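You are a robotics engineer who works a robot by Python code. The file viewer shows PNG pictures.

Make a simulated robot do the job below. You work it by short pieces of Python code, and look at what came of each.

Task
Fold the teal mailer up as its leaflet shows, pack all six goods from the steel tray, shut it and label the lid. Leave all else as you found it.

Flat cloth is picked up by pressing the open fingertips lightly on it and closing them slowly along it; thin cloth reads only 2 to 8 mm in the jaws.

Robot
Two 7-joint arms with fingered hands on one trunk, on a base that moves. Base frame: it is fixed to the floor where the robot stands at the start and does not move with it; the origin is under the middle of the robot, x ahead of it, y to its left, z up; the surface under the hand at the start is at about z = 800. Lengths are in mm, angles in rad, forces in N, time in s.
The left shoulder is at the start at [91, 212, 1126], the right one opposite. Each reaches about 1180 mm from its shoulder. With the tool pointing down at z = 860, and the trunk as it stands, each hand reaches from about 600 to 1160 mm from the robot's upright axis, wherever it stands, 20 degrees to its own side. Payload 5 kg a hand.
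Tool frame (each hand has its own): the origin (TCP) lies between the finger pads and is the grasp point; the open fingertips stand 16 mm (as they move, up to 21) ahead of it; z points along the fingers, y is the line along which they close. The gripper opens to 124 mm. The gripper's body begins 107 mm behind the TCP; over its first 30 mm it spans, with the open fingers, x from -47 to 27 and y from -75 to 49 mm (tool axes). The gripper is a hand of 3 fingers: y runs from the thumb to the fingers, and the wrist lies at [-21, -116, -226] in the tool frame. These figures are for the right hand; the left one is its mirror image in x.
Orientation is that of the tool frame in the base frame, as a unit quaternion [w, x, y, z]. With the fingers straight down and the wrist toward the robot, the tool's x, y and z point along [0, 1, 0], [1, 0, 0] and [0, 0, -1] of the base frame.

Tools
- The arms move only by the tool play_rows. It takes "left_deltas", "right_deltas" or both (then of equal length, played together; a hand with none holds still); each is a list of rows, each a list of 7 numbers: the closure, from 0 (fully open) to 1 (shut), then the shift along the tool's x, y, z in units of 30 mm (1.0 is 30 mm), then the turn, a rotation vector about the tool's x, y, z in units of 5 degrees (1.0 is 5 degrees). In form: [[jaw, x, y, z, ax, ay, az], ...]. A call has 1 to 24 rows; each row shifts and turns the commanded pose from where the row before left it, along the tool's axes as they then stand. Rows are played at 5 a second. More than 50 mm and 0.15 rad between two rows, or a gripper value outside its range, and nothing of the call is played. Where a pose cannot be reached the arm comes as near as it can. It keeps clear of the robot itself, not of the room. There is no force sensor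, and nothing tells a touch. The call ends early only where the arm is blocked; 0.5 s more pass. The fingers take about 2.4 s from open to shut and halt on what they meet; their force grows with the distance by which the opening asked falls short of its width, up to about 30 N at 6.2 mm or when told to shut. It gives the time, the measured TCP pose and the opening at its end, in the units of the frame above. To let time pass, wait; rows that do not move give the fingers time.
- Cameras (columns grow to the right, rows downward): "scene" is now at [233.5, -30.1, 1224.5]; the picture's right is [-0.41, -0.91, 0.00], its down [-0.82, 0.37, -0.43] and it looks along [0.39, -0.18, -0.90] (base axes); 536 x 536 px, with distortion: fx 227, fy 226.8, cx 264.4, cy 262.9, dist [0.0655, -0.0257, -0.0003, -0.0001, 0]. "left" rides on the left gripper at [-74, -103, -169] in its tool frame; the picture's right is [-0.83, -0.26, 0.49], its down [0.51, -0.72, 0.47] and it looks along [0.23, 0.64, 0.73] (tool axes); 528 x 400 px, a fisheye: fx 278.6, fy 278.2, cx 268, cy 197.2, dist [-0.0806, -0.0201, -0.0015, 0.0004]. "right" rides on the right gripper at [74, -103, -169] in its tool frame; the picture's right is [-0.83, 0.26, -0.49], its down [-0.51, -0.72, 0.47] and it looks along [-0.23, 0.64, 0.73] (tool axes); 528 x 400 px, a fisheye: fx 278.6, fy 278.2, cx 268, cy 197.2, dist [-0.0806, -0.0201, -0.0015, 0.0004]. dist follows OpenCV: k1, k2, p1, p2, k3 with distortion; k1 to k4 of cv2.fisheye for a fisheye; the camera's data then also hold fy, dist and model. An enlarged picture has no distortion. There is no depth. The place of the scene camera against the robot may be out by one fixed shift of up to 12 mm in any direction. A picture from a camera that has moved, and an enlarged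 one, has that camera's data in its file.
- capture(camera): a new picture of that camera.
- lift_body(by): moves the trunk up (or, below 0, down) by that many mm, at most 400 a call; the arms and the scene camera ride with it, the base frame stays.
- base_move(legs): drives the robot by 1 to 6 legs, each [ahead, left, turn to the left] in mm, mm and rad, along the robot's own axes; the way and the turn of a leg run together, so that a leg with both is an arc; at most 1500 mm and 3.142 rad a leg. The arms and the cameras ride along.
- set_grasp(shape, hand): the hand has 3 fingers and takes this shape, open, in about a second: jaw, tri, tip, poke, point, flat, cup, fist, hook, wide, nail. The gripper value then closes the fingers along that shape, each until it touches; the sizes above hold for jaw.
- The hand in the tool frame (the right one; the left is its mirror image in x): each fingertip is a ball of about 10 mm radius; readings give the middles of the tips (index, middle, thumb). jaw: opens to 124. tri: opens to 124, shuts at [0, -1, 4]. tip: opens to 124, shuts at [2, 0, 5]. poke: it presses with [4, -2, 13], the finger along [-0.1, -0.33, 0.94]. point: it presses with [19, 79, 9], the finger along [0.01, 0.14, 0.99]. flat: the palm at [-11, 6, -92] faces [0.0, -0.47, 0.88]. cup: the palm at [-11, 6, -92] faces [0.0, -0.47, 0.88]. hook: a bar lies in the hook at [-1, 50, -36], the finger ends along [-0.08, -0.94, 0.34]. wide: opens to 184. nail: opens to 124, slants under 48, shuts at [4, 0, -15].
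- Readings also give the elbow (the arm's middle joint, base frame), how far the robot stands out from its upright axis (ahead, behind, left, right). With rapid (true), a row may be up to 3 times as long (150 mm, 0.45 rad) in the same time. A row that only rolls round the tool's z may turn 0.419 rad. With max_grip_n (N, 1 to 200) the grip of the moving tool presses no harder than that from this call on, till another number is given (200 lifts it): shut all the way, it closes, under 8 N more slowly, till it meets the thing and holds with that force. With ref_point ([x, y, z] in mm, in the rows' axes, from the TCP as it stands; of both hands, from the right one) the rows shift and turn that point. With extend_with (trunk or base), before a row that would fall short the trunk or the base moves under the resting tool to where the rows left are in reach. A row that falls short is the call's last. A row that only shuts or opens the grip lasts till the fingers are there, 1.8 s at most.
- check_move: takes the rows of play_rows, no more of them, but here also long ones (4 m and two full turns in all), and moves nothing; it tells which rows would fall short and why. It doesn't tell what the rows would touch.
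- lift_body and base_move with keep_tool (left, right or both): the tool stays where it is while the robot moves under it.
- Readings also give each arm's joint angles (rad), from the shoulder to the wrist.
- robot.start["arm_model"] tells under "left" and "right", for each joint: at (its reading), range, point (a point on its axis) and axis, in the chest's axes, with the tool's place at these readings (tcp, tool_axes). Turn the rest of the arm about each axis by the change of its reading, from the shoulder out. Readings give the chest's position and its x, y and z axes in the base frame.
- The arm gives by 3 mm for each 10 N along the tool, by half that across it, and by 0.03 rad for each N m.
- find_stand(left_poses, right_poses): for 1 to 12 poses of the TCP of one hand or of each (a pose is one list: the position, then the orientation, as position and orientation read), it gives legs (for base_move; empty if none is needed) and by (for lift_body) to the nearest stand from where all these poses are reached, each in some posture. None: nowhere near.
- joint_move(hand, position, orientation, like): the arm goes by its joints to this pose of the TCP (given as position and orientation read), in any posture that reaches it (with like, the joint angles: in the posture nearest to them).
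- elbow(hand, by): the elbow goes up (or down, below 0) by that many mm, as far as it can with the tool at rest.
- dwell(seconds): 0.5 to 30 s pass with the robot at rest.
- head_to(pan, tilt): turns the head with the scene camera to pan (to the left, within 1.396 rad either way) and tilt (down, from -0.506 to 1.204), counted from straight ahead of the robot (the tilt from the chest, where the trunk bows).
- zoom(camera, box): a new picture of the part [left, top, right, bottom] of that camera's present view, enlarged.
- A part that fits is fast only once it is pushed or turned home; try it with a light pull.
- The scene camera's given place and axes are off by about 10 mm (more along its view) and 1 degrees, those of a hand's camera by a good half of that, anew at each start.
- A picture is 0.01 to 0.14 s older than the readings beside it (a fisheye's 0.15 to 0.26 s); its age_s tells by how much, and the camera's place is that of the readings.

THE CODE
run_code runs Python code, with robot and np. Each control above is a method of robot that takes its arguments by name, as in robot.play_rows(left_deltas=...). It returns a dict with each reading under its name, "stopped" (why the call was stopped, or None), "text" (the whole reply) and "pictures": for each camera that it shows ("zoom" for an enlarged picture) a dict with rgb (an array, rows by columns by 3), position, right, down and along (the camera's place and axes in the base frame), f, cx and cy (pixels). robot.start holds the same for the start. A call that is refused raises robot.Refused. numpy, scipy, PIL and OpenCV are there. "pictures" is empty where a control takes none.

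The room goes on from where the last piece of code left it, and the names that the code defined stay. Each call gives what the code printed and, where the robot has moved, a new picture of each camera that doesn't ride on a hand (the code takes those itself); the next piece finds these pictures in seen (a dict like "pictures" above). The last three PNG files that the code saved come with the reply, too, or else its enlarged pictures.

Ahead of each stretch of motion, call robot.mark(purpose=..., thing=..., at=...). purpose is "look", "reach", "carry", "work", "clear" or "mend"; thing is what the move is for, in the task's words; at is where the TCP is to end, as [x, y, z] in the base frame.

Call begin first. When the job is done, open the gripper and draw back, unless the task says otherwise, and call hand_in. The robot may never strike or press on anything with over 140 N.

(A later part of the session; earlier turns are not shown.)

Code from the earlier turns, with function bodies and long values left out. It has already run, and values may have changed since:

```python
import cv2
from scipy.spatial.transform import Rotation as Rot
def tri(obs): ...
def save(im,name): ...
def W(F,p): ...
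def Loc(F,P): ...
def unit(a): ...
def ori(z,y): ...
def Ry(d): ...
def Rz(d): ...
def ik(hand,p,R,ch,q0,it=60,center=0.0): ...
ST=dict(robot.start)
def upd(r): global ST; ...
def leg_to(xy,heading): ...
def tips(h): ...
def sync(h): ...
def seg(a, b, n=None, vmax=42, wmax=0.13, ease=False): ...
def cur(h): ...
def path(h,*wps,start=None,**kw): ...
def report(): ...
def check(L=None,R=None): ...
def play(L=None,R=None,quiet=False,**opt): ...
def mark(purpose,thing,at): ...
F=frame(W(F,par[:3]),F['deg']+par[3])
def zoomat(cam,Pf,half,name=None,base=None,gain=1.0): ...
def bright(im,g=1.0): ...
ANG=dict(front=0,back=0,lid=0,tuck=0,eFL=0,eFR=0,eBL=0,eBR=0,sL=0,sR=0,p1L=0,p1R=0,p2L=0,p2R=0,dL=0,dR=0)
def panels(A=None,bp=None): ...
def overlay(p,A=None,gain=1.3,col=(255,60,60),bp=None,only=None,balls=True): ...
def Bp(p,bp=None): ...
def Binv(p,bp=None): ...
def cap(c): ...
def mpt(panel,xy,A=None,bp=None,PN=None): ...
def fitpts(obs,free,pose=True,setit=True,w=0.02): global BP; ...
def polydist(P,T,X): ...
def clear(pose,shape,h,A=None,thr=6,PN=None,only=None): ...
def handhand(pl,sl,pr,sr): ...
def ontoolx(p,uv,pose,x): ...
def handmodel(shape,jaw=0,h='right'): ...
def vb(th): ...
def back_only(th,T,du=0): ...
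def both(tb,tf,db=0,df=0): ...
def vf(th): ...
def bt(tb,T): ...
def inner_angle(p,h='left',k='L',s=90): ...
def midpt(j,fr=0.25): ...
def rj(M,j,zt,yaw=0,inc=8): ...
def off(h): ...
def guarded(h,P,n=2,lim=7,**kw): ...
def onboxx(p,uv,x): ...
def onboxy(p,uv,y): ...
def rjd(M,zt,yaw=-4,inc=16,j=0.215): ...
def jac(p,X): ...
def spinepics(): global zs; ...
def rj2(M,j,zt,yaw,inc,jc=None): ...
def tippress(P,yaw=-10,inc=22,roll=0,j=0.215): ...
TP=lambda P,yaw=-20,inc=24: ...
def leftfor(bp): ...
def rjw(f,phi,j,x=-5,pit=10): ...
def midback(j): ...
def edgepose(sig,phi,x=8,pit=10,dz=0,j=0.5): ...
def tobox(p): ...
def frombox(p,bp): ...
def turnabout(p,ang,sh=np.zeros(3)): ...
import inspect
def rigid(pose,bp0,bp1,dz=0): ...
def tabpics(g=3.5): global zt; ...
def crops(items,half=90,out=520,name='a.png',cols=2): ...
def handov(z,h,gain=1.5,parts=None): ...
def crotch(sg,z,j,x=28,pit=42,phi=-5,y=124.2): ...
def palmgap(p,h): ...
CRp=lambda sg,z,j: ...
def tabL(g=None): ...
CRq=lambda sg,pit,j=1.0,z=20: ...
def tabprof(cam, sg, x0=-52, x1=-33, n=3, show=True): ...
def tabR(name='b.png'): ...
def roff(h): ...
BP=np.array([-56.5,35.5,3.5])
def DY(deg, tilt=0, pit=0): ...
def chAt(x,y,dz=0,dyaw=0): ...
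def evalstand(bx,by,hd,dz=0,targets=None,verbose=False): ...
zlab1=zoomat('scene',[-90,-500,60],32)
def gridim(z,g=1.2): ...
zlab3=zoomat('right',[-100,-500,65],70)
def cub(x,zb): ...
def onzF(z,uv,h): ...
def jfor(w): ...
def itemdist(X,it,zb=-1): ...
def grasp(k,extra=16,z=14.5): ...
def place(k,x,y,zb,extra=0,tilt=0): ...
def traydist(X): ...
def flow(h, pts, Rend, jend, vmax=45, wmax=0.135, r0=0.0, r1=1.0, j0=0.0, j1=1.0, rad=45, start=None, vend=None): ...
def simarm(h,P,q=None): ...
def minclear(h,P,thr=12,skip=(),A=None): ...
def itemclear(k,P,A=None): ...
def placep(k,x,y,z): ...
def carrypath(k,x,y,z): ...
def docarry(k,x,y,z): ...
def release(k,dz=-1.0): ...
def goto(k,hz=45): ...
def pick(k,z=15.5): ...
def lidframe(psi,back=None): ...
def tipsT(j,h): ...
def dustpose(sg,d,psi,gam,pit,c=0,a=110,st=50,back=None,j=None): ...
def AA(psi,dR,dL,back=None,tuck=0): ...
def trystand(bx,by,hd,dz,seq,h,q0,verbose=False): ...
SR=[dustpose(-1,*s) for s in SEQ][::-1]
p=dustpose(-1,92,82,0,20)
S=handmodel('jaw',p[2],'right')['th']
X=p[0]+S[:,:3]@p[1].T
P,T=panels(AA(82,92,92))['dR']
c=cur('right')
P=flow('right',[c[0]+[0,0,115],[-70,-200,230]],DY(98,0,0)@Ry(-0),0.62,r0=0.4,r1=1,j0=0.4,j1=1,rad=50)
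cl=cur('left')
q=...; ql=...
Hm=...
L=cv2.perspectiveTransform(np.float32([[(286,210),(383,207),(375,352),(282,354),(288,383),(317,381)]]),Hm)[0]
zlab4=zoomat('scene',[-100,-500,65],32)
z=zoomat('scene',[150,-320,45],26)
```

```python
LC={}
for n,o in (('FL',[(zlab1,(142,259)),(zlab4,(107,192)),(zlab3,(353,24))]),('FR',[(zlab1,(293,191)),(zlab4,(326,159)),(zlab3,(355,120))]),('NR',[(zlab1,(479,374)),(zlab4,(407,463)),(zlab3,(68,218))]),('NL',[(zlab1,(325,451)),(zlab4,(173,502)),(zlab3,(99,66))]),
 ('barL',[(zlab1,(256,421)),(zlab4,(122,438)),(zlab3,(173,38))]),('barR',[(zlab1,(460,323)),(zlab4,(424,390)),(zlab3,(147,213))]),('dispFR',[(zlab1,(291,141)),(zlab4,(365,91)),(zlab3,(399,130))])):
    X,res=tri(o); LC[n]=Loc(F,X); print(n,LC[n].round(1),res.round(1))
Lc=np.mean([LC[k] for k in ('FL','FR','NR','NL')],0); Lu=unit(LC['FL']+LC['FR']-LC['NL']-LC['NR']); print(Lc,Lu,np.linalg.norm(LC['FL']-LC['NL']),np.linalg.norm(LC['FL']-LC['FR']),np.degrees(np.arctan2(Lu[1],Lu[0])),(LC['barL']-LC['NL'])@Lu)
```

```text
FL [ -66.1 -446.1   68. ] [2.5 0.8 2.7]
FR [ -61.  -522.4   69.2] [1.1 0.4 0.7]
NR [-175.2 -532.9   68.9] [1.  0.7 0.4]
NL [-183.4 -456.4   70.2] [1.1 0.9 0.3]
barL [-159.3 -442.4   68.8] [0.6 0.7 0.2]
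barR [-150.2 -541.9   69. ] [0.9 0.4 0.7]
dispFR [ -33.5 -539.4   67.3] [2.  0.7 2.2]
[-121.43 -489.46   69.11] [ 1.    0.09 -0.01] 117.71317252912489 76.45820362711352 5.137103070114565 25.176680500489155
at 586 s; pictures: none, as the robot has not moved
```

```python
tgt=W(F,[-735,-10,0]); leg=leg_to(tgt,np.radians(F['deg']+3.5)); print(leg)
mark('reach','teal mailer: its lid flaps',cur('right')[0])
r=upd(robot.base_move(legs=[leg],keep_tool='both')); print(r['stopped'])
sync('left'); sync('right'); report()
print(Loc(F,np.array(list(ST['robot x, y, heading'][:2])+[0])),np.degrees(ST['robot x, y, heading'][2])-F['deg'])
zbx=zoomat('scene',Bp([20,0,130]),90); save(overlay(zbx,gain=2,balls=False),'a.png'); save(gridim(zbx,2),'b.png')
zrr=cap('right'); save(overlay(zrr,gain=1.3),'c.png')
```

```text
[-104.61223191226959, 447.7063582568443, -0.2860141665705854]
None
left at [-97.51 296.44 168.95] off [0. 0. 0.] rot off [0. 0. 0.] w 46.8 q [ 0.9   0.96 -0.56  1.84  1.56 -1.27 -1.12] elb [-539.  588.  302.]
   tips [[-101.7, 261.6, 162.4], [-78.9, 263.8, 168.6], [-98.2, 332.1, 165.6]]
right at [ -69.54 -204.74  230.85] off [0. 0. 0.] rot off [0. 0. 0.] w 46.3 q [ 1.59  1.   -1.33  1.73  1.96 -1.23 -1.04] elb [-378. -598.  454.]
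   tips [[-83.3, -173.0, 225.2], [-57.8, -169.4, 225.7], [-64.8, -238.2, 228.4]]
[-735.3   -20.12 -801.95] 3.328924346165472
at 596 s; pictures: scene, a.png, b.png, c.png
```

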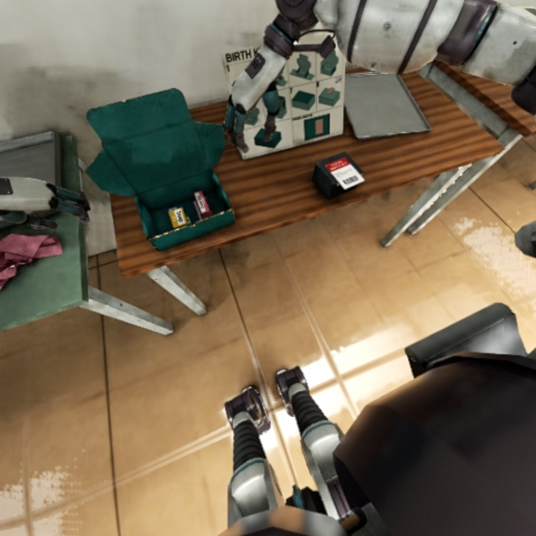

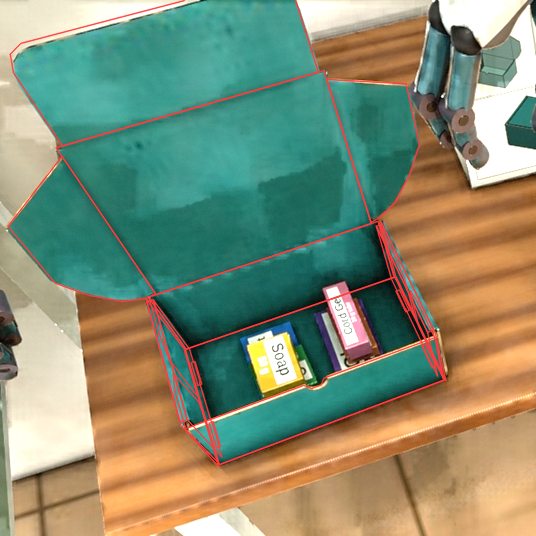

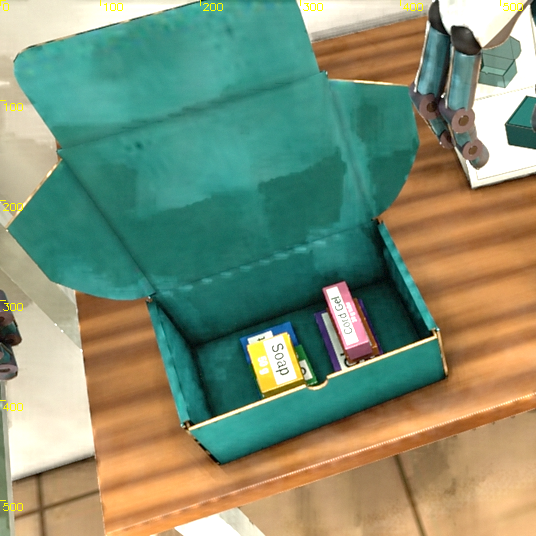

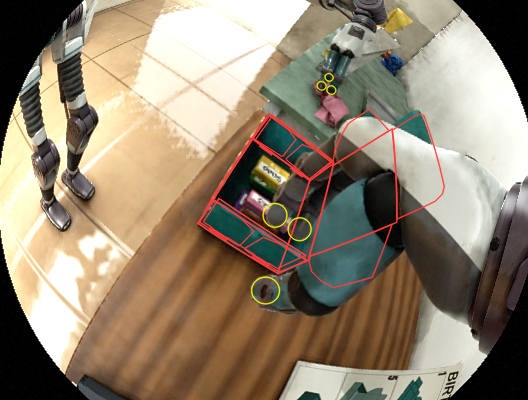

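```python
obs=[(zbx,'front',(-162.3,125),(188,428)),(zbx,'front',(-162.3,-125),(436,336)),(zbx,'base',(-81,126),(221,464)),(zbx,'sR',(-82.6,-127),(446,376)),(zbx,'dR',(289,-187.8),(408,86)),(zbx,'dR',(312,-117),(329,80)),(zbx,'dL',(289,187.8),(8,227)),(zbx,'dL',(312,117),(62,159)),(zbx,'lid',(161.5,117),(153,294)),(zbx,'lid',(161.5,-117),(374,219)),(zbx,'lid',(319.6,-117),(326,73)),(zbx,'lid',(319.6,117),(58,150))]
fitpts(obs,['front','back','lid','dL','dR'],w=0.15)
psi0=ANG['back']+ANG['lid']; print(psi0)
def backoff(p,d): return (p[0]-p[1][:,2]*d,p[1],p[2])
sR0=dustpose(-1,0,psi0,45,18,7); sL0=dustpose(1,ANG['dL'],psi0,30,18,8)
hR=backoff(sR0,58); hL=backoff(sL0,58)
PR=flow('right',[hR[0]+[-55,-25,8],hR[0]],hR[1],hR[2],r1=0.9); PL=flow('left',[hL[0]+[-70,45,0],hL[0]],hL[1],hL[2],r1=0.9)
print(len(PR),len(PL),simarm('right',PR),simarm('left',PL),minclear('right',PR,thr=20),minclear('left',PL,thr=20))
print(minclear('right',seg(hR,sR0,8)),minclear('left',seg(hL,sL0,8)),sR0[2],sL0[2])
def samelen(h,P,n):
    Q=[cur(h)]+P; out=[]
    for t in np.linspace(0,len(P),n+1)[1:]:
        i=min(int(t),len(P)-1); f=t-i; a,b=Q[i],Q[i+1]; out.append((a[0]+(b[0]-a[0])*f,a[1]@Rot.from_rotvec(Rot.from_matrix(a[1].T@b[1]).as_rotvec()*f).as_matrix(),a[2]+(b[2]-a[2])*f))
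    return out
n=max(len(PR),len(PL)); PR=samelen('right',PR,n); PL=samelen('left',PL,n); t=check(PL,PR)
```

```text
pose [-54.39  33.82   3.94] {'front': 84.6, 'back': 85.8, 'lid': -1.2, 'dL': 26.8, 'dR': 2.9} res [0.7 0.7 1.5 1.6 0.5 0.7 0.9 0.9 3.5 3.9 1.2 0.6]
84.59742039199537
7 6 (array([ 1.64,  0.63, -1.27,  1.23,  2.08, -1.59, -1.84]), np.float64(0.0), np.float64(0.42), np.float64(0.14)) (array([ 1.31,  0.61, -0.71,  1.41,  1.72, -1.71, -1.53]), np.float64(0.0), np.float64(0.29), np.float64(0.13)) {} {}
{'th-dR': 2.6, 'mid-lid': 8.4, 'mid-dR': 10.2} {'th-dL': 2.7, 'mid-dL': 9.6, 'mid-lid': 11.9} 0.6249999999999997 0.7349999999999998
every row is in reach
left fingertips at the last pose, as now bent (base frame): [[595.0, 109.0, 1049.0], [611.0, 93.0, 1055.0], [650.0, 153.0, 1049.0]]
right fingertips at the last pose, as now bent (base frame): [[550.0, -157.0, 1047.0], [570.0, -144.0, 1053.0], [593.0, -209.0, 1047.0]]
at 596 s; pictures: scene
```

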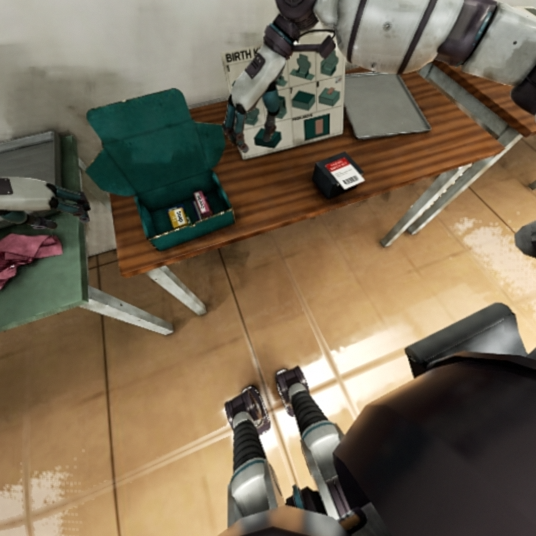

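```python
mark('reach','teal mailer: the two dust flaps',sR0[0])
play(PL,PR,max_grip_n=12)
zR=zoomat('right',mpt('dR',(280,-160)),70); zL=zoomat('left',mpt('dL',(280,160)),70)
save(np.hstack([overlay(zR,gain=1.6),gridim(zR,1.6)]),'a.png'); save(np.hstack([overlay(zL,gain=1.6),gridim(zL,1.6)]),'b.png')
```

```text
TEXT: ["left joints allow a turn about the tool's z of: [1.745, -2.967]", "right joints allow a turn about the tool's z of: [4.363, -1.396]"]
t 598.1
left at [  1.48 195.58 252.15] off [ 0.45 -0.23  0.09] rot off [-0.23  0.06  0.02] w 31.3 q [ 1.31  0.6  -0.7   1.4   1.71 -1.72 -1.53] elb [-361.  469.  328.]
   tips [[-17.2, 175.8, 247.3], [3.6, 165.1, 252.7], [15.5, 218.3, 246.9]]
right at [  41.31 -113.44  249.65] off [ 1.89  2.99 -0.79] rot off [-0.13 -0.05 -0.02] w 46.4 q [ 1.63  0.62 -1.26  1.22  2.07 -1.59 -1.84] elb [-265. -452.  438.]
   tips [[10.8, -97.1, 244.1], [27.3, -78.6, 250.6], [67.1, -134.9, 245.2]]
at 598 s; pictures: scene, a.png, b.png
```

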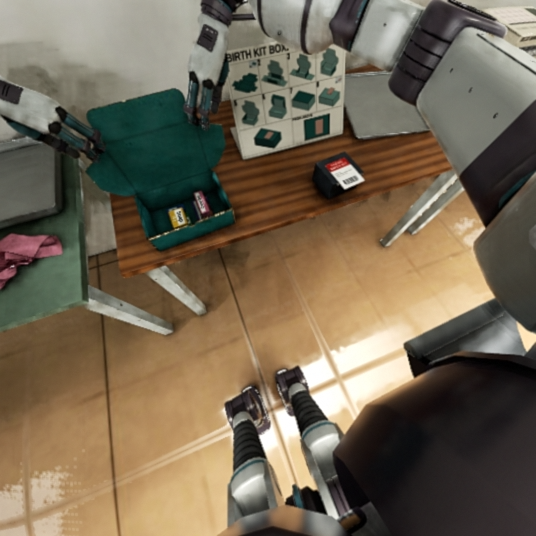

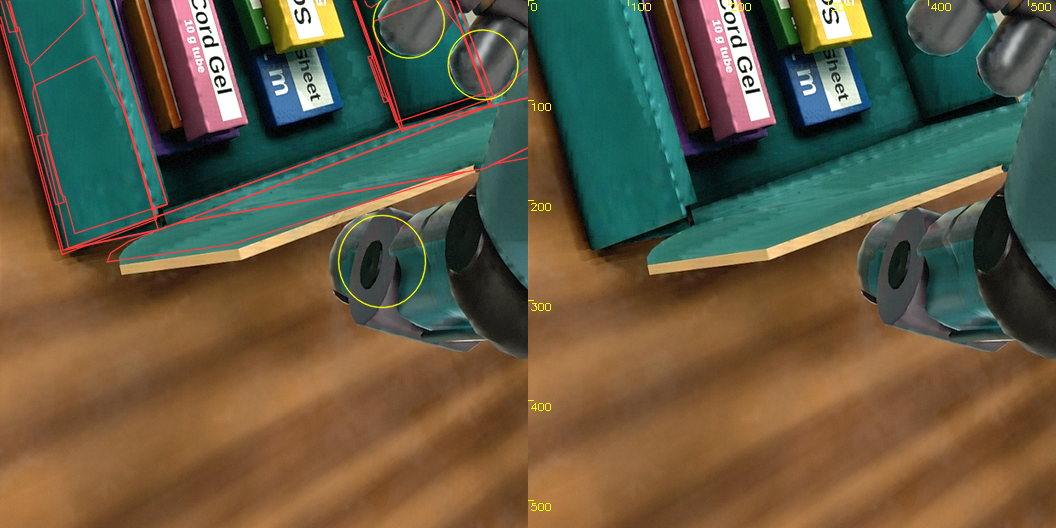

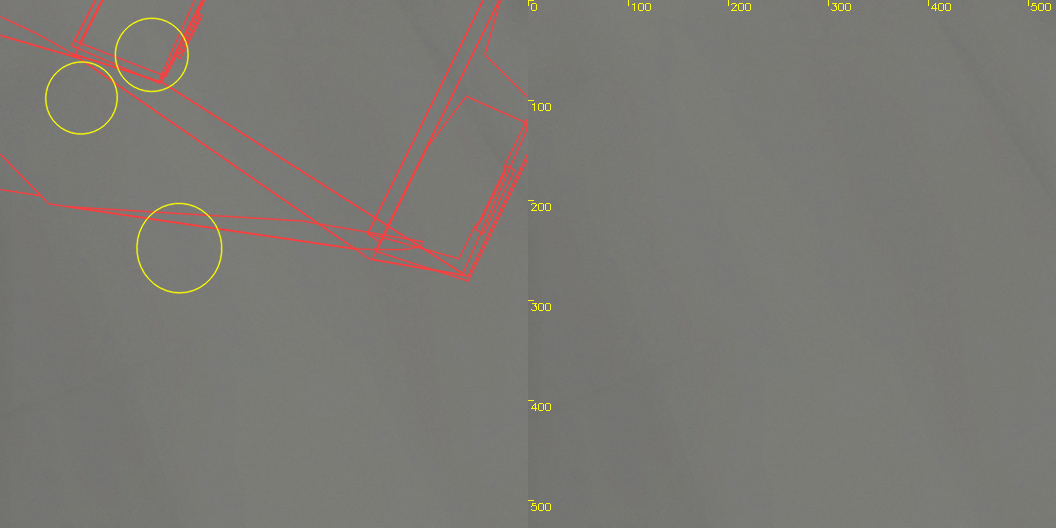

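```python
obs2=obs+[(zR,'dR',(289,-187.8),(239,249)),(zR,'dR',(229,-187.8),(121,264)),(zR,'sR',(82.6,-127),(66,249)),(zR,'sR',(82.6,-209.4),(157,223))]*2
fitpts(obs2,['front','back','lid','dL','dR'],w=0.15)
psi0=ANG['back']+ANG['lid']; print(psi0)
z=zoomat('scene',mpt('dL',(290,150)),35); save(overlay(z,gain=1.8),'a.png'); save(overlay(zR,gain=1.6),'b.png')
z=cap('left'); save(z['rgb'],'c.png')
```

```text
pose [-54.39  34.22   4.07] {'front': 84.6, 'back': 85.5, 'lid': -0.8, 'dL': 26.5, 'dR': 1.7} res [1.  0.6 1.2 1.4 1.3 1.3 1.5 0.3 3.  4.5 1.4 1.3 1.3 3.2 2.5 1.5 1.3 3.2 2.5 1.5]
84.72234850844771
at 598 s; pictures: a.png, b.png, c.png
```

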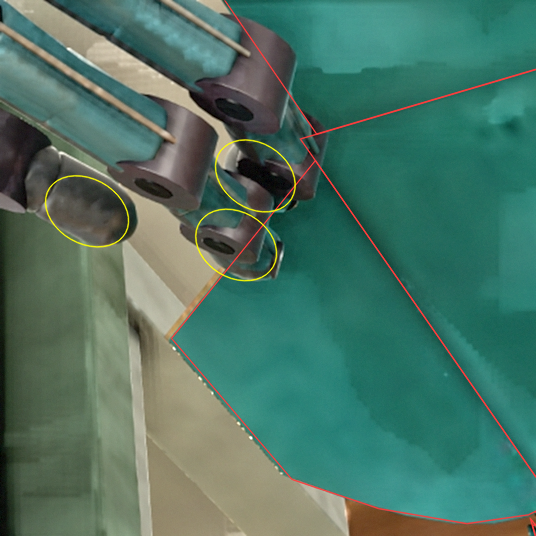

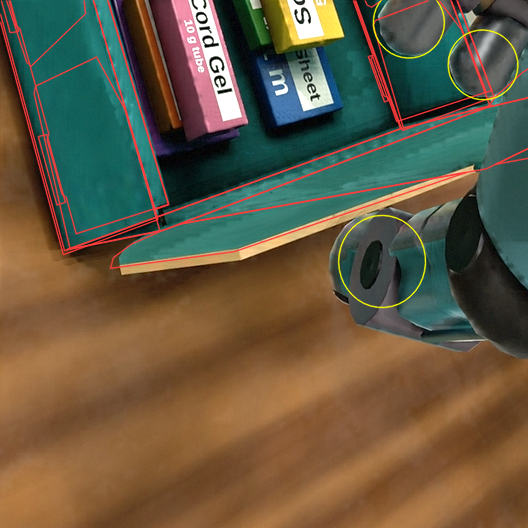

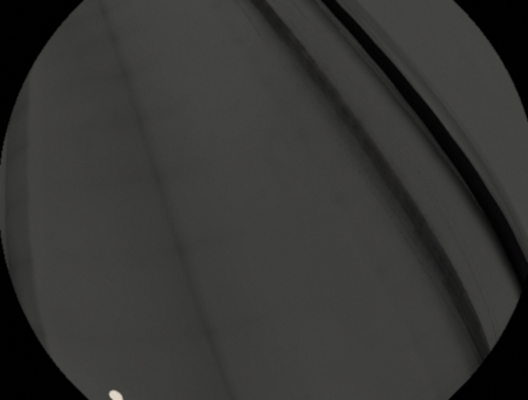

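```python
src=inspect.getsource(dustpose).replace("th=C+a*e+st*u-m*(11.1+c)","th=C+a*e+st*u-m*(12.0+c)").replace("min(ds)>=11.1+c","min(ds)>=10.4+c"); exec(src)
dL0=ANG['dL']
sR0=dustpose(-1,0,psi0,45,18,7); sL0=dustpose(1,dL0,psi0,30,18,8)
PR=path('right',backoff(sR0,25)+(1,),backoff(sR0,8)+(1,),sR0+(1,)); PL=path('left',backoff(sL0,25)+(1,),backoff(sL0,8)+(1,),sL0+(1,))
play(PL,PR,quiet=True); print(off('left').round(1),off('right').round(1))
zR=zoomat('right',mpt('dR',(280,-160)),70); save(overlay(zR,gain=1.6),'a.png')
z=zoomat('scene',Bp([60,0,170]),75); save(overlay(z,gain=1.8,only=['lid','dL','dR','front','base']),'b.png')
```

```text
TEXT: ["left joints allow a turn about the tool's z of: [1.745, -3.142]", "right joints allow a turn about the tool's z of: [4.363, -1.396]"]
[ 1.1 -1.2  0.5] [ 1.8 -0.   0. ]
at 600 s; pictures: scene, a.png, b.png
```

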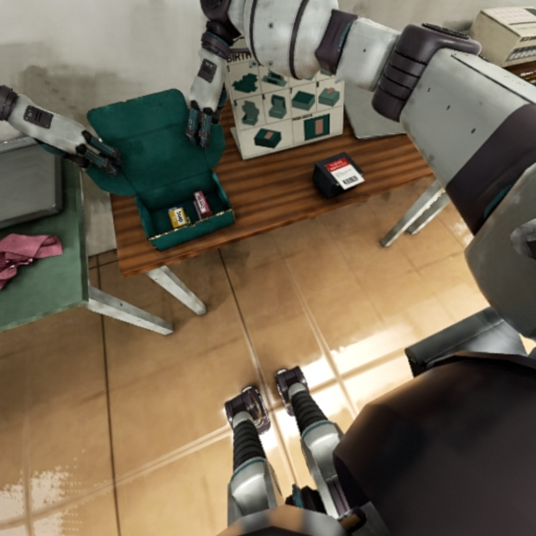

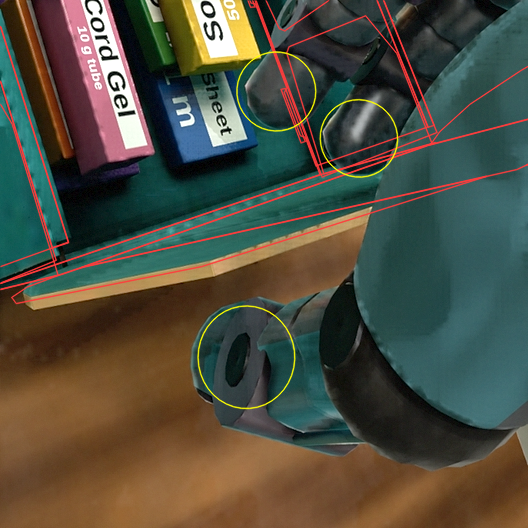

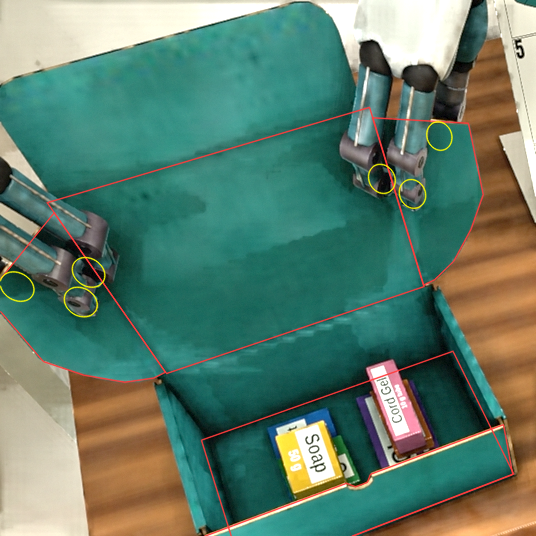

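```python
def foldR(f,c=0,psi=None): return dustpose(-1,92*f,psi or psi0,45*(1-f)**1.0,18,c)
def foldL(f,c=0,psi=None): return dustpose(1,dL0+(92-dL0)*f,psi or psi0,30*(1-f),18,c)
FS=[(0,4.5),(0,2.5),(0.03,1),(0.1,0.3),(0.2,0),(0.3,0),(0.4,0),(0.5,0)]
PR=[foldR(*s) for s in FS]; PL=[foldL(f,c*1.15) for f,c in FS]
print([round(p[2],2) for p in PR],[round(p[2],2) for p in PL],simarm('right',PR),simarm('left',PL))
mark('work','teal mailer: fold the two dust flaps',foldR(1)[0])
play(PL,PR,quiet=True,max_grip_n=12); print(off('left').round(1),off('right').round(1),ST['left_width'],ST['right_width'])
ANG.update(dR=46,dL=59)
zR=zoomat('right',mpt('dR',(280,-160)),80); save(overlay(zR,gain=1.6),'a.png')
z=zoomat('scene',Bp([40,0,150]),80); save(overlay(z,gain=1.8,only=['lid','dL','dR','front','base']),'b.png')
```

```text
[0.68, 0.72, 0.77, 0.81, 0.85, 0.87, 0.9, 0.92] [0.79, 0.83, 0.87, 0.89, 0.91, 0.92, 0.93, 0.94] (array([ 1.55,  0.74, -1.29,  1.47,  1.95, -1.23, -1.45]), np.float64(0.0), np.float64(0.45), np.float64(0.1)) (array([ 1.18,  0.64, -0.69,  1.56,  1.56, -1.49, -1.26]), np.float64(0.0), np.float64(0.33), np.float64(0.07))
TEXT: ["left joints allow a turn about the tool's z of: [2.094, -2.793]", "right joints allow a turn about the tool's z of: [3.84, -1.92]"]
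[-0.1  2.  -0. ] [ 0.7  1.3 -0.7] 11.3 16.3
at 603 s; pictures: scene, a.png, b.png
```

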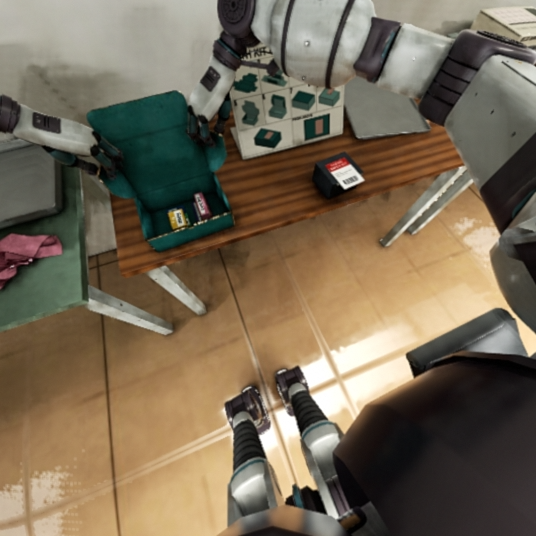

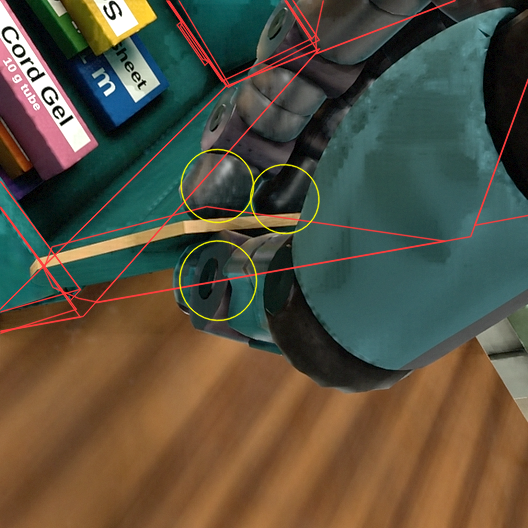

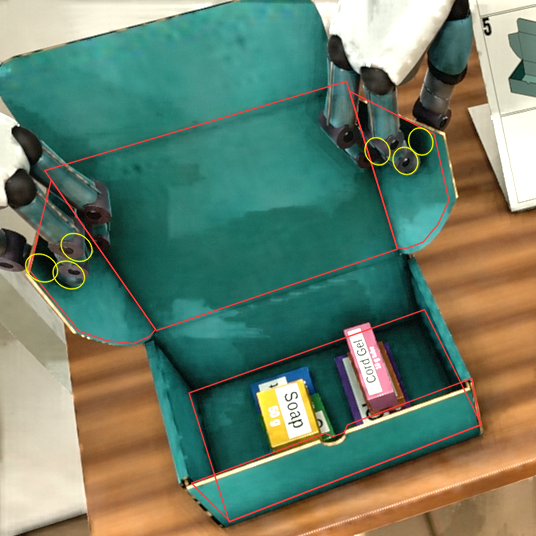

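```python
FS=[(0.6,0),(0.7,0),(0.8,0),(0.9,0),(1.0,0)]
PR=[foldR(*s) for s in FS]; PL=[foldL(*s) for s in FS]
PR+=[(PR[-1][0],PR[-1][1],1.0)]*2; PL+=[(PL[-1][0],PL[-1][1],1.0)]*2
play(PL,PR,quiet=True,max_grip_n=18); print(off('left').round(1),off('right').round(1),ST['left_width'],ST['right_width'])
ANG.update(dR=92,dL=92)
zR=zoomat('right',mpt('dR',(260,-160)),100); save(np.hstack([overlay(zR,gain=1.6),gridim(zR,1.6)]),'a.png')
zs=zoomat('scene',Bp([40,0,150]),80); save(np.hstack([overlay(zs,gain=1.8,only=['lid','dL','dR','front','base']),gridim(zs,1.8)]),'b.png')
zL=zoomat('left',mpt('dL',(260,160)),100); save(np.hstack([overlay(zL,gain=1.6),gridim(zL,1.6)]),'c.png')
```

```text
TEXT: ["left joints allow a turn about the tool's z of: [2.618, -3.142]", "right joints allow a turn about the tool's z of: [2.443, -2.618]"]
[-0.1  1.  -0.2] [ 1.5 -0.5  0.3] 7.0 4.7
at 606 s; pictures: scene, a.png, b.png, c.png
```

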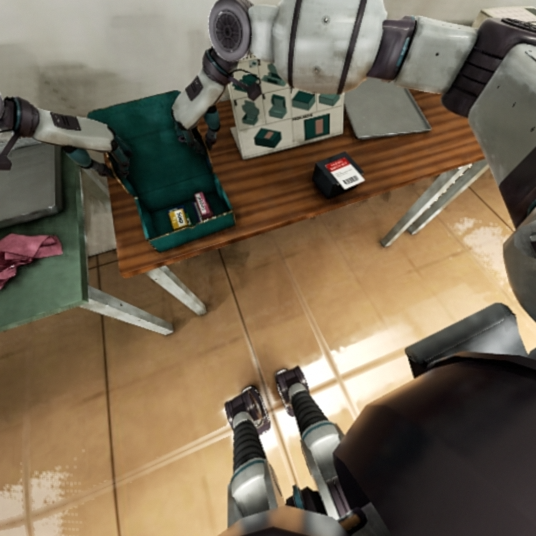

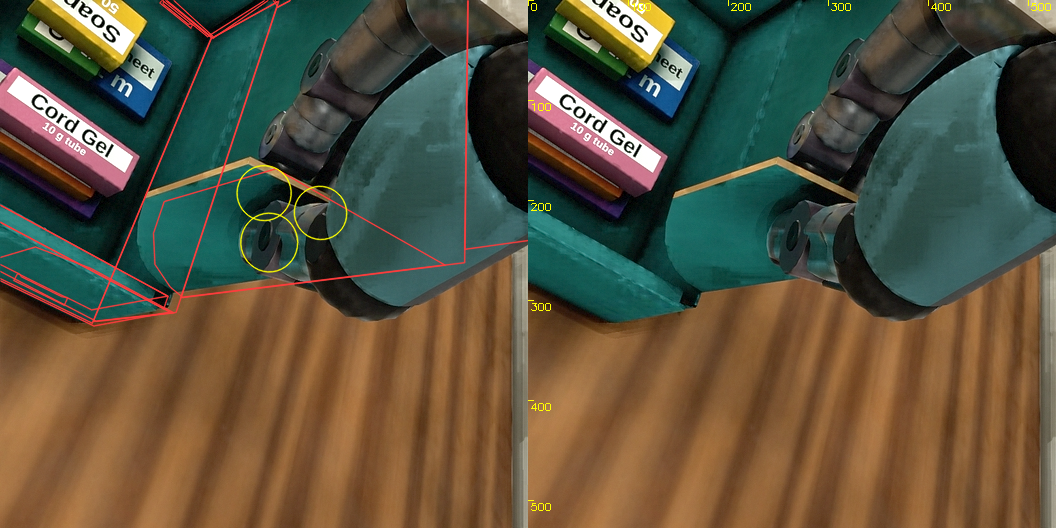

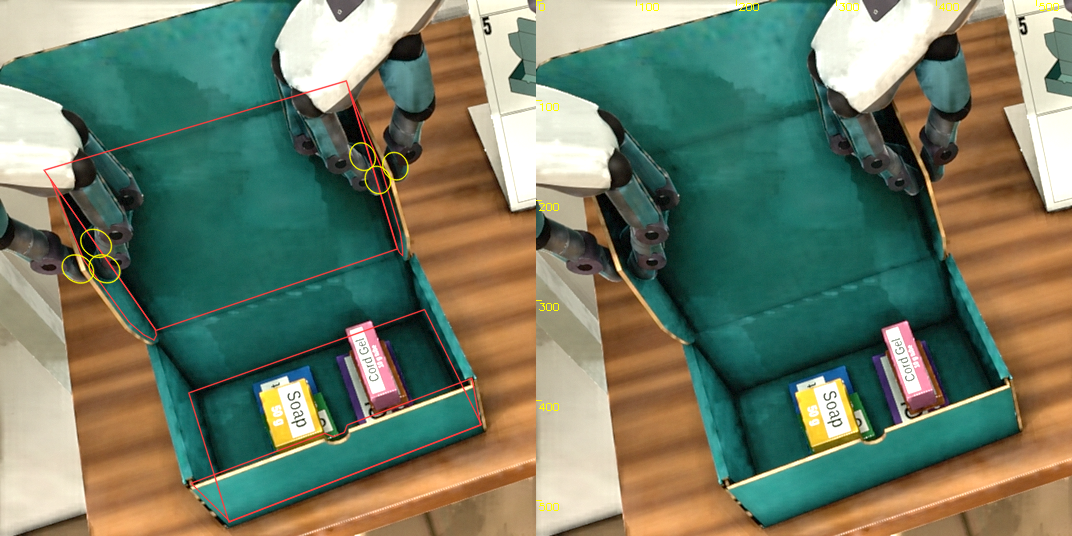

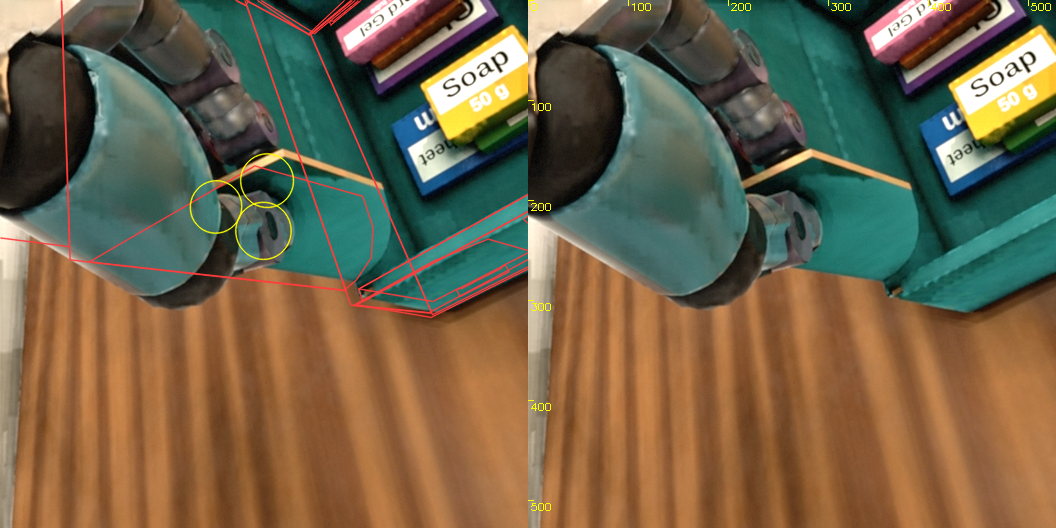

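```python
obs=[(zR,'dR',(289,-187.8),(251,158)),(zR,'dR',(229,-187.8),(147,195)),(zR,'sR',(82.6,-209.4),(169,306)),(zR,'sR',(82.6,-127),(84,322)),
(zL,'dL',(289,187.8),(284,152)),(zL,'dL',(229,187.8),(382,187)),(zL,'sL',(82.6,127),(442,312)),(zL,'sL',(82.6,209.4),(361,298)),
(zs,'front',(-162.3,125),(191,487)),(zs,'front',(-162.3,-125),(472,386)),(zs,'base',(-81,126),(229,526)),(zs,'sR',(-82.6,-127),(486,429)),(zs,'lid',(161.5,117),(158,334)),(zs,'lid',(161.5,-117),(403,254))]
fitpts(obs,['front','back','lid','dL','dR'],w=0.1)
psi1=ANG['back']+ANG['lid']; H,e,n=lidframe(psi1); print(psi1,H)
for h in ('left','right'): print(h,[[round(float(v),1) for v in ((Binv(t)-H)@e,(Binv(t)-H)@n,Binv(t)[1])] for t in tips(h)])
save(np.hstack([overlay(zL,gain=1.6),overlay(zR,gain=1.6)]),'a.png')
```

```text
pose [-59.97  33.54   3.87] {'front': 84.2, 'back': 86.4, 'lid': -0.3, 'dL': 91.1, 'dR': 91.1} res [1.  2.  4.6 0.4 1.9 0.5 2.9 1.5 1.4 3.  0.6 1.2 0.7 2.8]
86.1684598367601 [86.01  0.   80.34]
left [[110.7, 49.6, 109.2], [117.0, 26.7, 108.6], [112.8, 43.2, 127.1]]
right [[110.3, 46.6, -110.6], [117.5, 23.0, -107.0], [113.2, 40.8, -128.2]]
at 606 s; pictures: a.png
```

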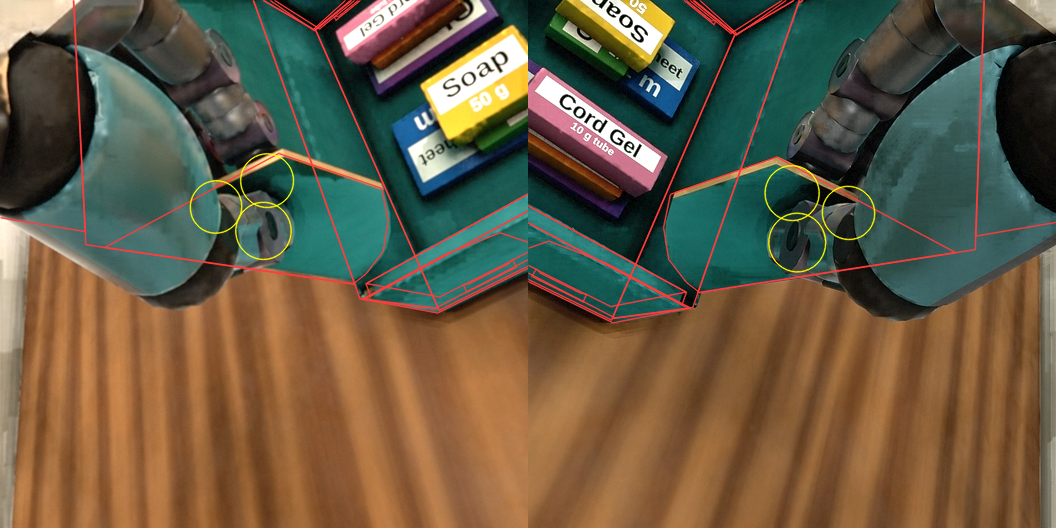

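```python
def aboutH(pose,dpsi,H,dy=0):
    Q=Rz(BP[2])@Rot.from_rotvec([0,-np.radians(dpsi),0]).as_matrix()@Rz(-BP[2]); c=Bp(H)
    return (c+Q@(pose[0]-c)+Rz(BP[2])@[0,dy,0],Q@pose[1],pose[2])
L0,R0=cur('left'),cur('right'); H0=H.copy()
def lidposes(ps): return [aboutH(L0,p-psi1,H0,-2.5*min(1,(p-psi1)/8)) for p in ps],[aboutH(R0,p-psi1,H0,2.5*min(1,(p-psi1)/8)) for p in ps]
PL,PR=lidposes([90,96,102,108,114,120,126,131,135]); print(simarm('left',PL),simarm('right',PR),Binv(PL[-1][0]).round(),Binv(PR[-1][0]).round())
mark('work','teal mailer: swing the lid down with the dust flaps inside',PR[-1][0])
play(PL[:5],PR[:5],quiet=True); print(off('left').round(1),off('right').round(1),ST['left_width'],ST['right_width'])
ANG.update(lid=114-ANG['back'],dL=93,dR=93)
zR=zoomat('right',Bp([50,-120,100]),70); zL=zoomat('left',Bp([50,120,100]),70); save(np.hstack([overlay(zL,gain=1.8,balls=False),overlay(zR,gain=1.8,balls=False)]),'a.png'); save(np.hstack([gridim(zL,1.8),gridim(zR,1.8)]),'b.png')
zs=zoomat('scene',Bp([20,0,130]),80); save(overlay(zs,gain=1.8,only=['lid','dL','dR','front','base','tuck']),'c.png')
```

```text
(array([ 0.53,  0.83, -0.62,  2.17,  0.52, -0.58, -0.92]), np.float64(0.0), np.float64(0.34), np.float64(0.13)) (array([ 1.01,  1.  , -1.22,  2.16,  0.09, -0.49, -0.26]), np.float64(0.0), np.float64(0.35), np.float64(0.23)) [-25. 113. 132.] [ -25. -112.  133.]
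TEXT: ["left joints allow a turn about the tool's z of: [3.84, -3.84]", "right joints allow a turn about the tool's z of: [3.84, -3.84]"]
[-2.5  1.   2. ] [-0.4 -0.4  1.7] 6.0 3.1
at 607 s; pictures: scene, a.png, b.png, c.png
```

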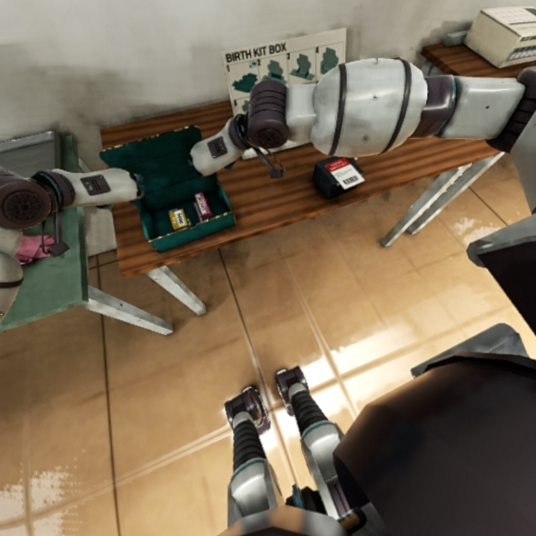

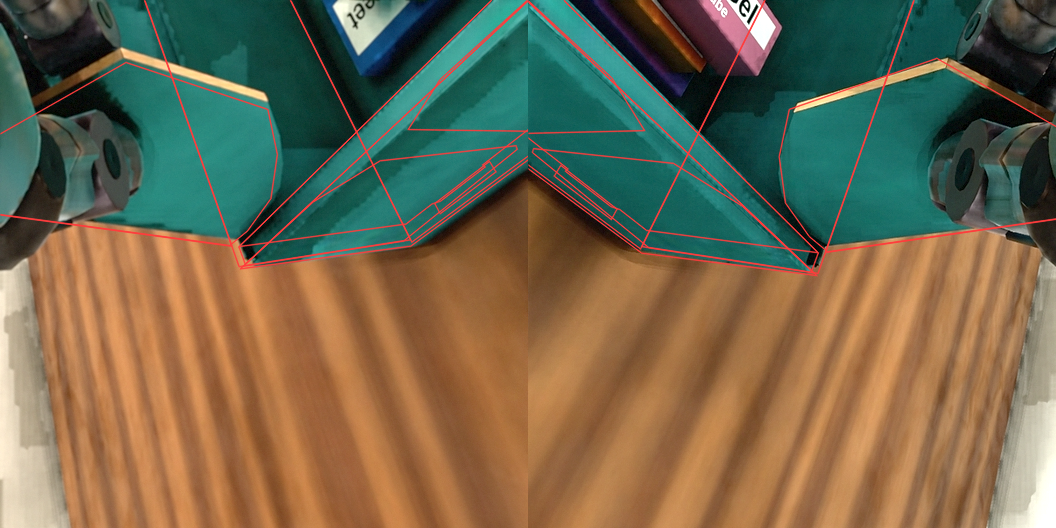

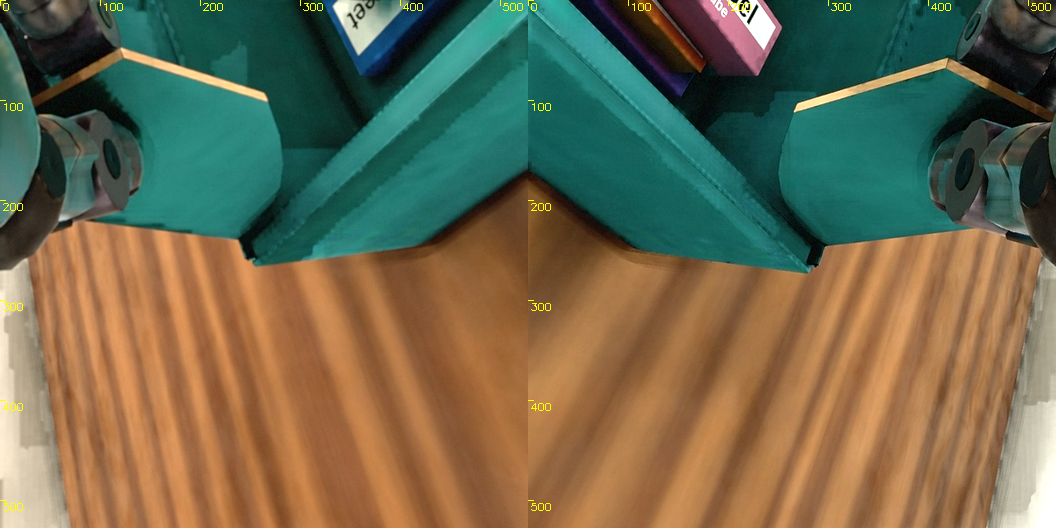

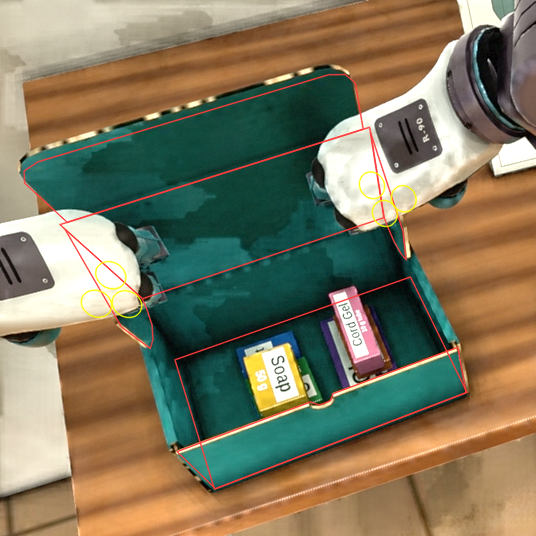

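```python
PL,PR=lidposes([120,126,131,135,137])
play(PL,PR,quiet=True); print(off('left').round(1),off('right').round(1),ST['left_width'],ST['right_width'])
ANG.update(lid=135-ANG['back'])
zR=zoomat('right',Bp([10,-120,100]),90); zL=zoomat('left',Bp([10,120,100]),90); save(np.hstack([overlay(zL,gain=1.8,balls=False),overlay(zR,gain=1.8,balls=False)]),'a.png'); save(np.hstack([gridim(zL,1.8),gridim(zR,1.8)]),'b.png')
zs=zoomat('scene',Bp([-20,0,130]),80); save(np.hstack([overlay(zs,gain=1.8,only=['lid','dL','dR','front','base','tuck']),gridim(zs,1.8)]),'c.png')
```

```text
TEXT: ["left joints allow a turn about the tool's z of: [3.491, -1.222]", "right joints allow a turn about the tool's z of: [1.396, -3.491]"]
[-1.4  1.   2.5] [ 0.1 -0.1  1.4] 6.4 5.3
at 609 s; pictures: scene, a.png, b.png, c.png
```

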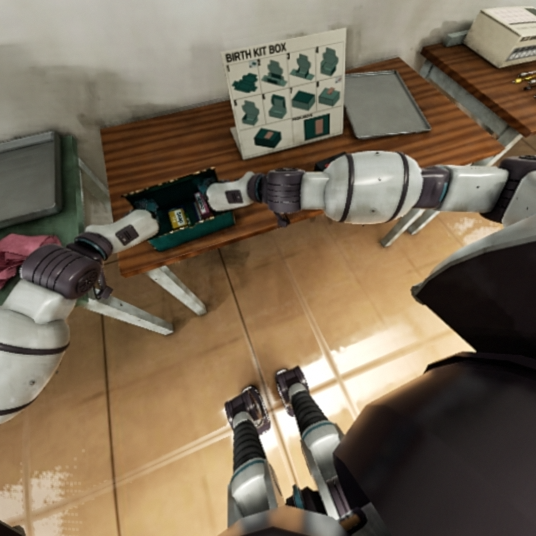

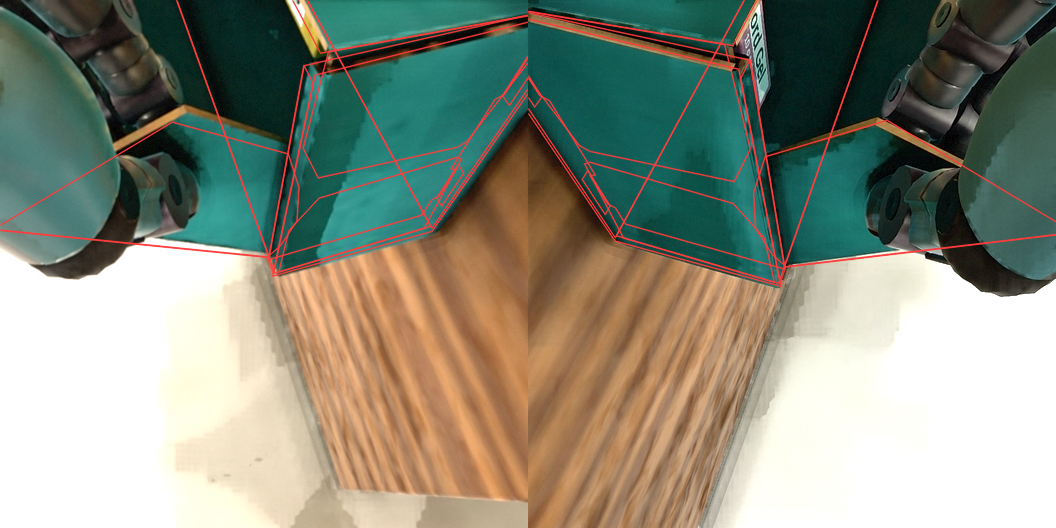

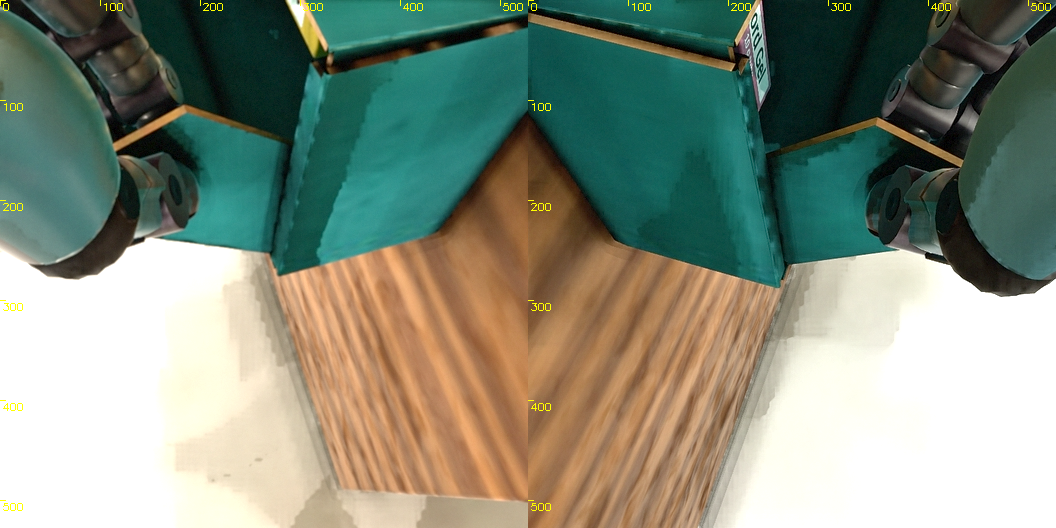

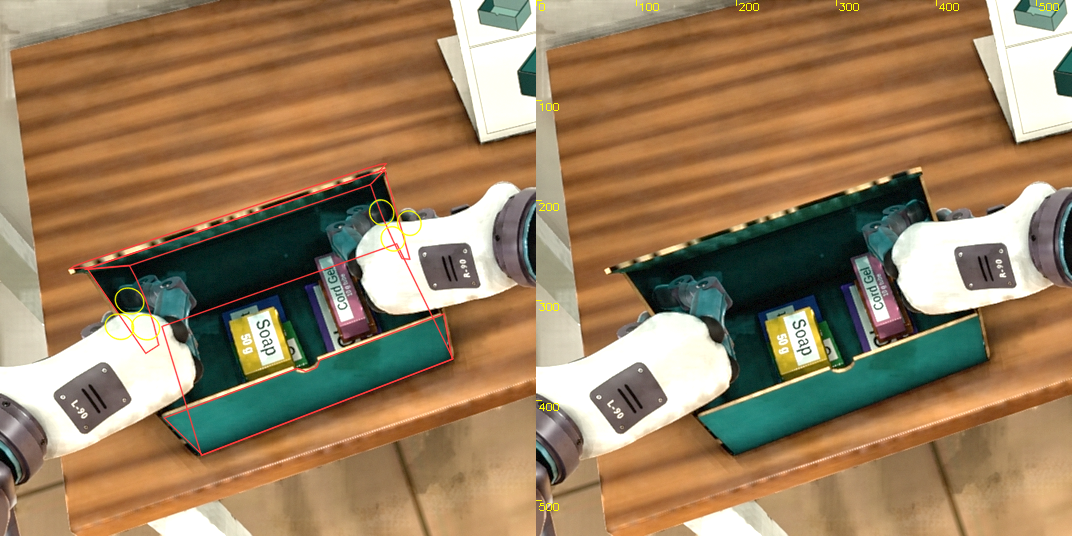

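```python
obs=[(zR,'dR',(289,-187.8),(350,121)),(zR,'sR',(82.6,-209.4),(251,287)),(zR,'sR',(82.6,-127),(85,241)),(zR,'sR',(-82.6,-209.4),(208,68)),
(zL,'dL',(289,187.8),(185,106)),(zL,'sL',(82.6,127),(438,234)),(zL,'sL',(82.6,209.4),(279,274)),(zL,'sL',(-82.6,209.4),(325,70)),
(zs,'front',(-162.3,125),(160,412)),(zs,'base',(-81,126),(202,455)),(zs,'sR',(-82.6,-127),(454,359)),(zs,'front',(-162.3,10),(298,366)),(zs,'front',(-162.3,-10),(318,359))]
fitpts(obs,['front','back','lid','dL','dR'],w=0.1)
psi2=ANG['back']+ANG['lid']; print(psi2)
def tuckpose(psi,t,s,tau,j,c=0,y=0,h='left',back=None):
    H,e,n=lidframe(psi,back); a=np.radians(t); v=e*np.cos(a)+n*np.sin(a); m=n*np.cos(a)-e*np.sin(a)
    th=H+158.1*e+s*v-(12+c)*m+[0,y,0]; b=np.radians(tau); R=ori([np.sin(b),0,-np.cos(b)],[np.cos(b),0,np.sin(b)])
    return (Bp(th-R@tipsT(j,h)[2]),Rz(BP[2])@R,j)
def A2(psi,t,back=None): return AA(psi,89,89,back,t)
TS=[(136,0,55,12,3),(137,10,55,16,0),(138,30,55,24,0),(138,50,54,30,0),(138,70,53,30,0),(138,90,52,30,0),(138,105,52,30,0),(138,115,52,30,0)]
for psi,t,s,tau,c in TS:
    p=tuckpose(psi,t,s,tau,0.55,c); print(t,Binv(p[0]).round(),clear(p,'jaw','left',A2(psi,t),thr=14))
c=cur('left'); tp=tuckpose(psi2,0,55,12,0.55,2)
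b1=backoff(c,70)
PA=path('left',(None,None,0.82,2)); PA+=flow('left',[b1[0],Bp([-150,140,235]),Bp([-95,60,305]),tp[0]+[8,0,30],tp[0]],tp[1],0.55,r0=0.15,r1=0.85,j0=0.3,j1=0.8,start=PA[-1],rad=45,vend=8)
print(len(PA),simarm('left',PA),minclear('left',PA,thr=14),min(handhand(p,'jaw',cur('right'),'jaw') for p in PA))
q=simarm('left',PA)[0]; print(simarm('left',[tuckpose(*s[:4],0.55) for s in TS],q)); t=check(PA)
```

```text
pose [-60.58  33.53   4.03] {'front': 85.8, 'back': 89.8, 'lid': 46.6, 'dL': 93.0, 'dR': 89.2} res [1.6 1.  0.9 0.5 1.2 2.8 3.1 2.7 4.  0.8 0.6 1.3 1.2]
136.4276766083537
0 [-24.  -0. 251.] {'th-tuck': 2.0}
10 [-38.  -0. 243.] {'th-tuck': -1.0}
30 [-54.   0. 229.] {'th-tuck': -1.0}
50 [-60.   0. 214.] {'th-tuck': -1.0}
70 [-57.   0. 195.] {'th-tuck': -1.0}
90 [-48.   0. 179.] {'idx-lid': 7.3, 'idx-tuck': 13.8, 'mid-lid': 7.3, 'mid-tuck': 13.9, 'th-tuck': -1.0}
105 [-39.  -0. 168.] {'idx-lid': 5.9, 'mid-lid': 6.0, 'th-tuck': -1.0}
115 [-31.   0. 163.] {'idx-lid': 7.1, 'mid-lid': 7.1, 'th-tuck': -1.0}
21 (array([ 0.67, -0.12, -0.37,  2.19, -0.29, -1.76,  0.23]), np.float64(70.9), np.float64(0.0), np.float64(0.16)) {'idx-dL': 7.0, 'mid-lid': 11.7, 'mid-dL': 7.4, 'th-dL': 1.9, 'mid-tuck': 13.2, 'th-tuck': 1.0} 70.6599391771801
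(array([ 0.38,  0.03, -0.48,  2.2 , -0.45, -1.2 ,  0.44]), np.float64(0.0), np.float64(0.2), np.float64(0.18))
left hand would fall short: row 9, 10, 11, 12 (row 9: joint 4 at its end (1 is at the shoulder); short by 21.0 mm and 0.122 rad; another posture of the arm reaches the last pose; with extend_with the robot looks for a place from which the rows are in reach)
left fingertips at the last pose, as now bent (base frame): [[497.0, -14.0, 1050.0], [505.0, 9.0, 1049.0], [483.0, -3.0, 1047.0]]
at 609 s; pictures: scene
```

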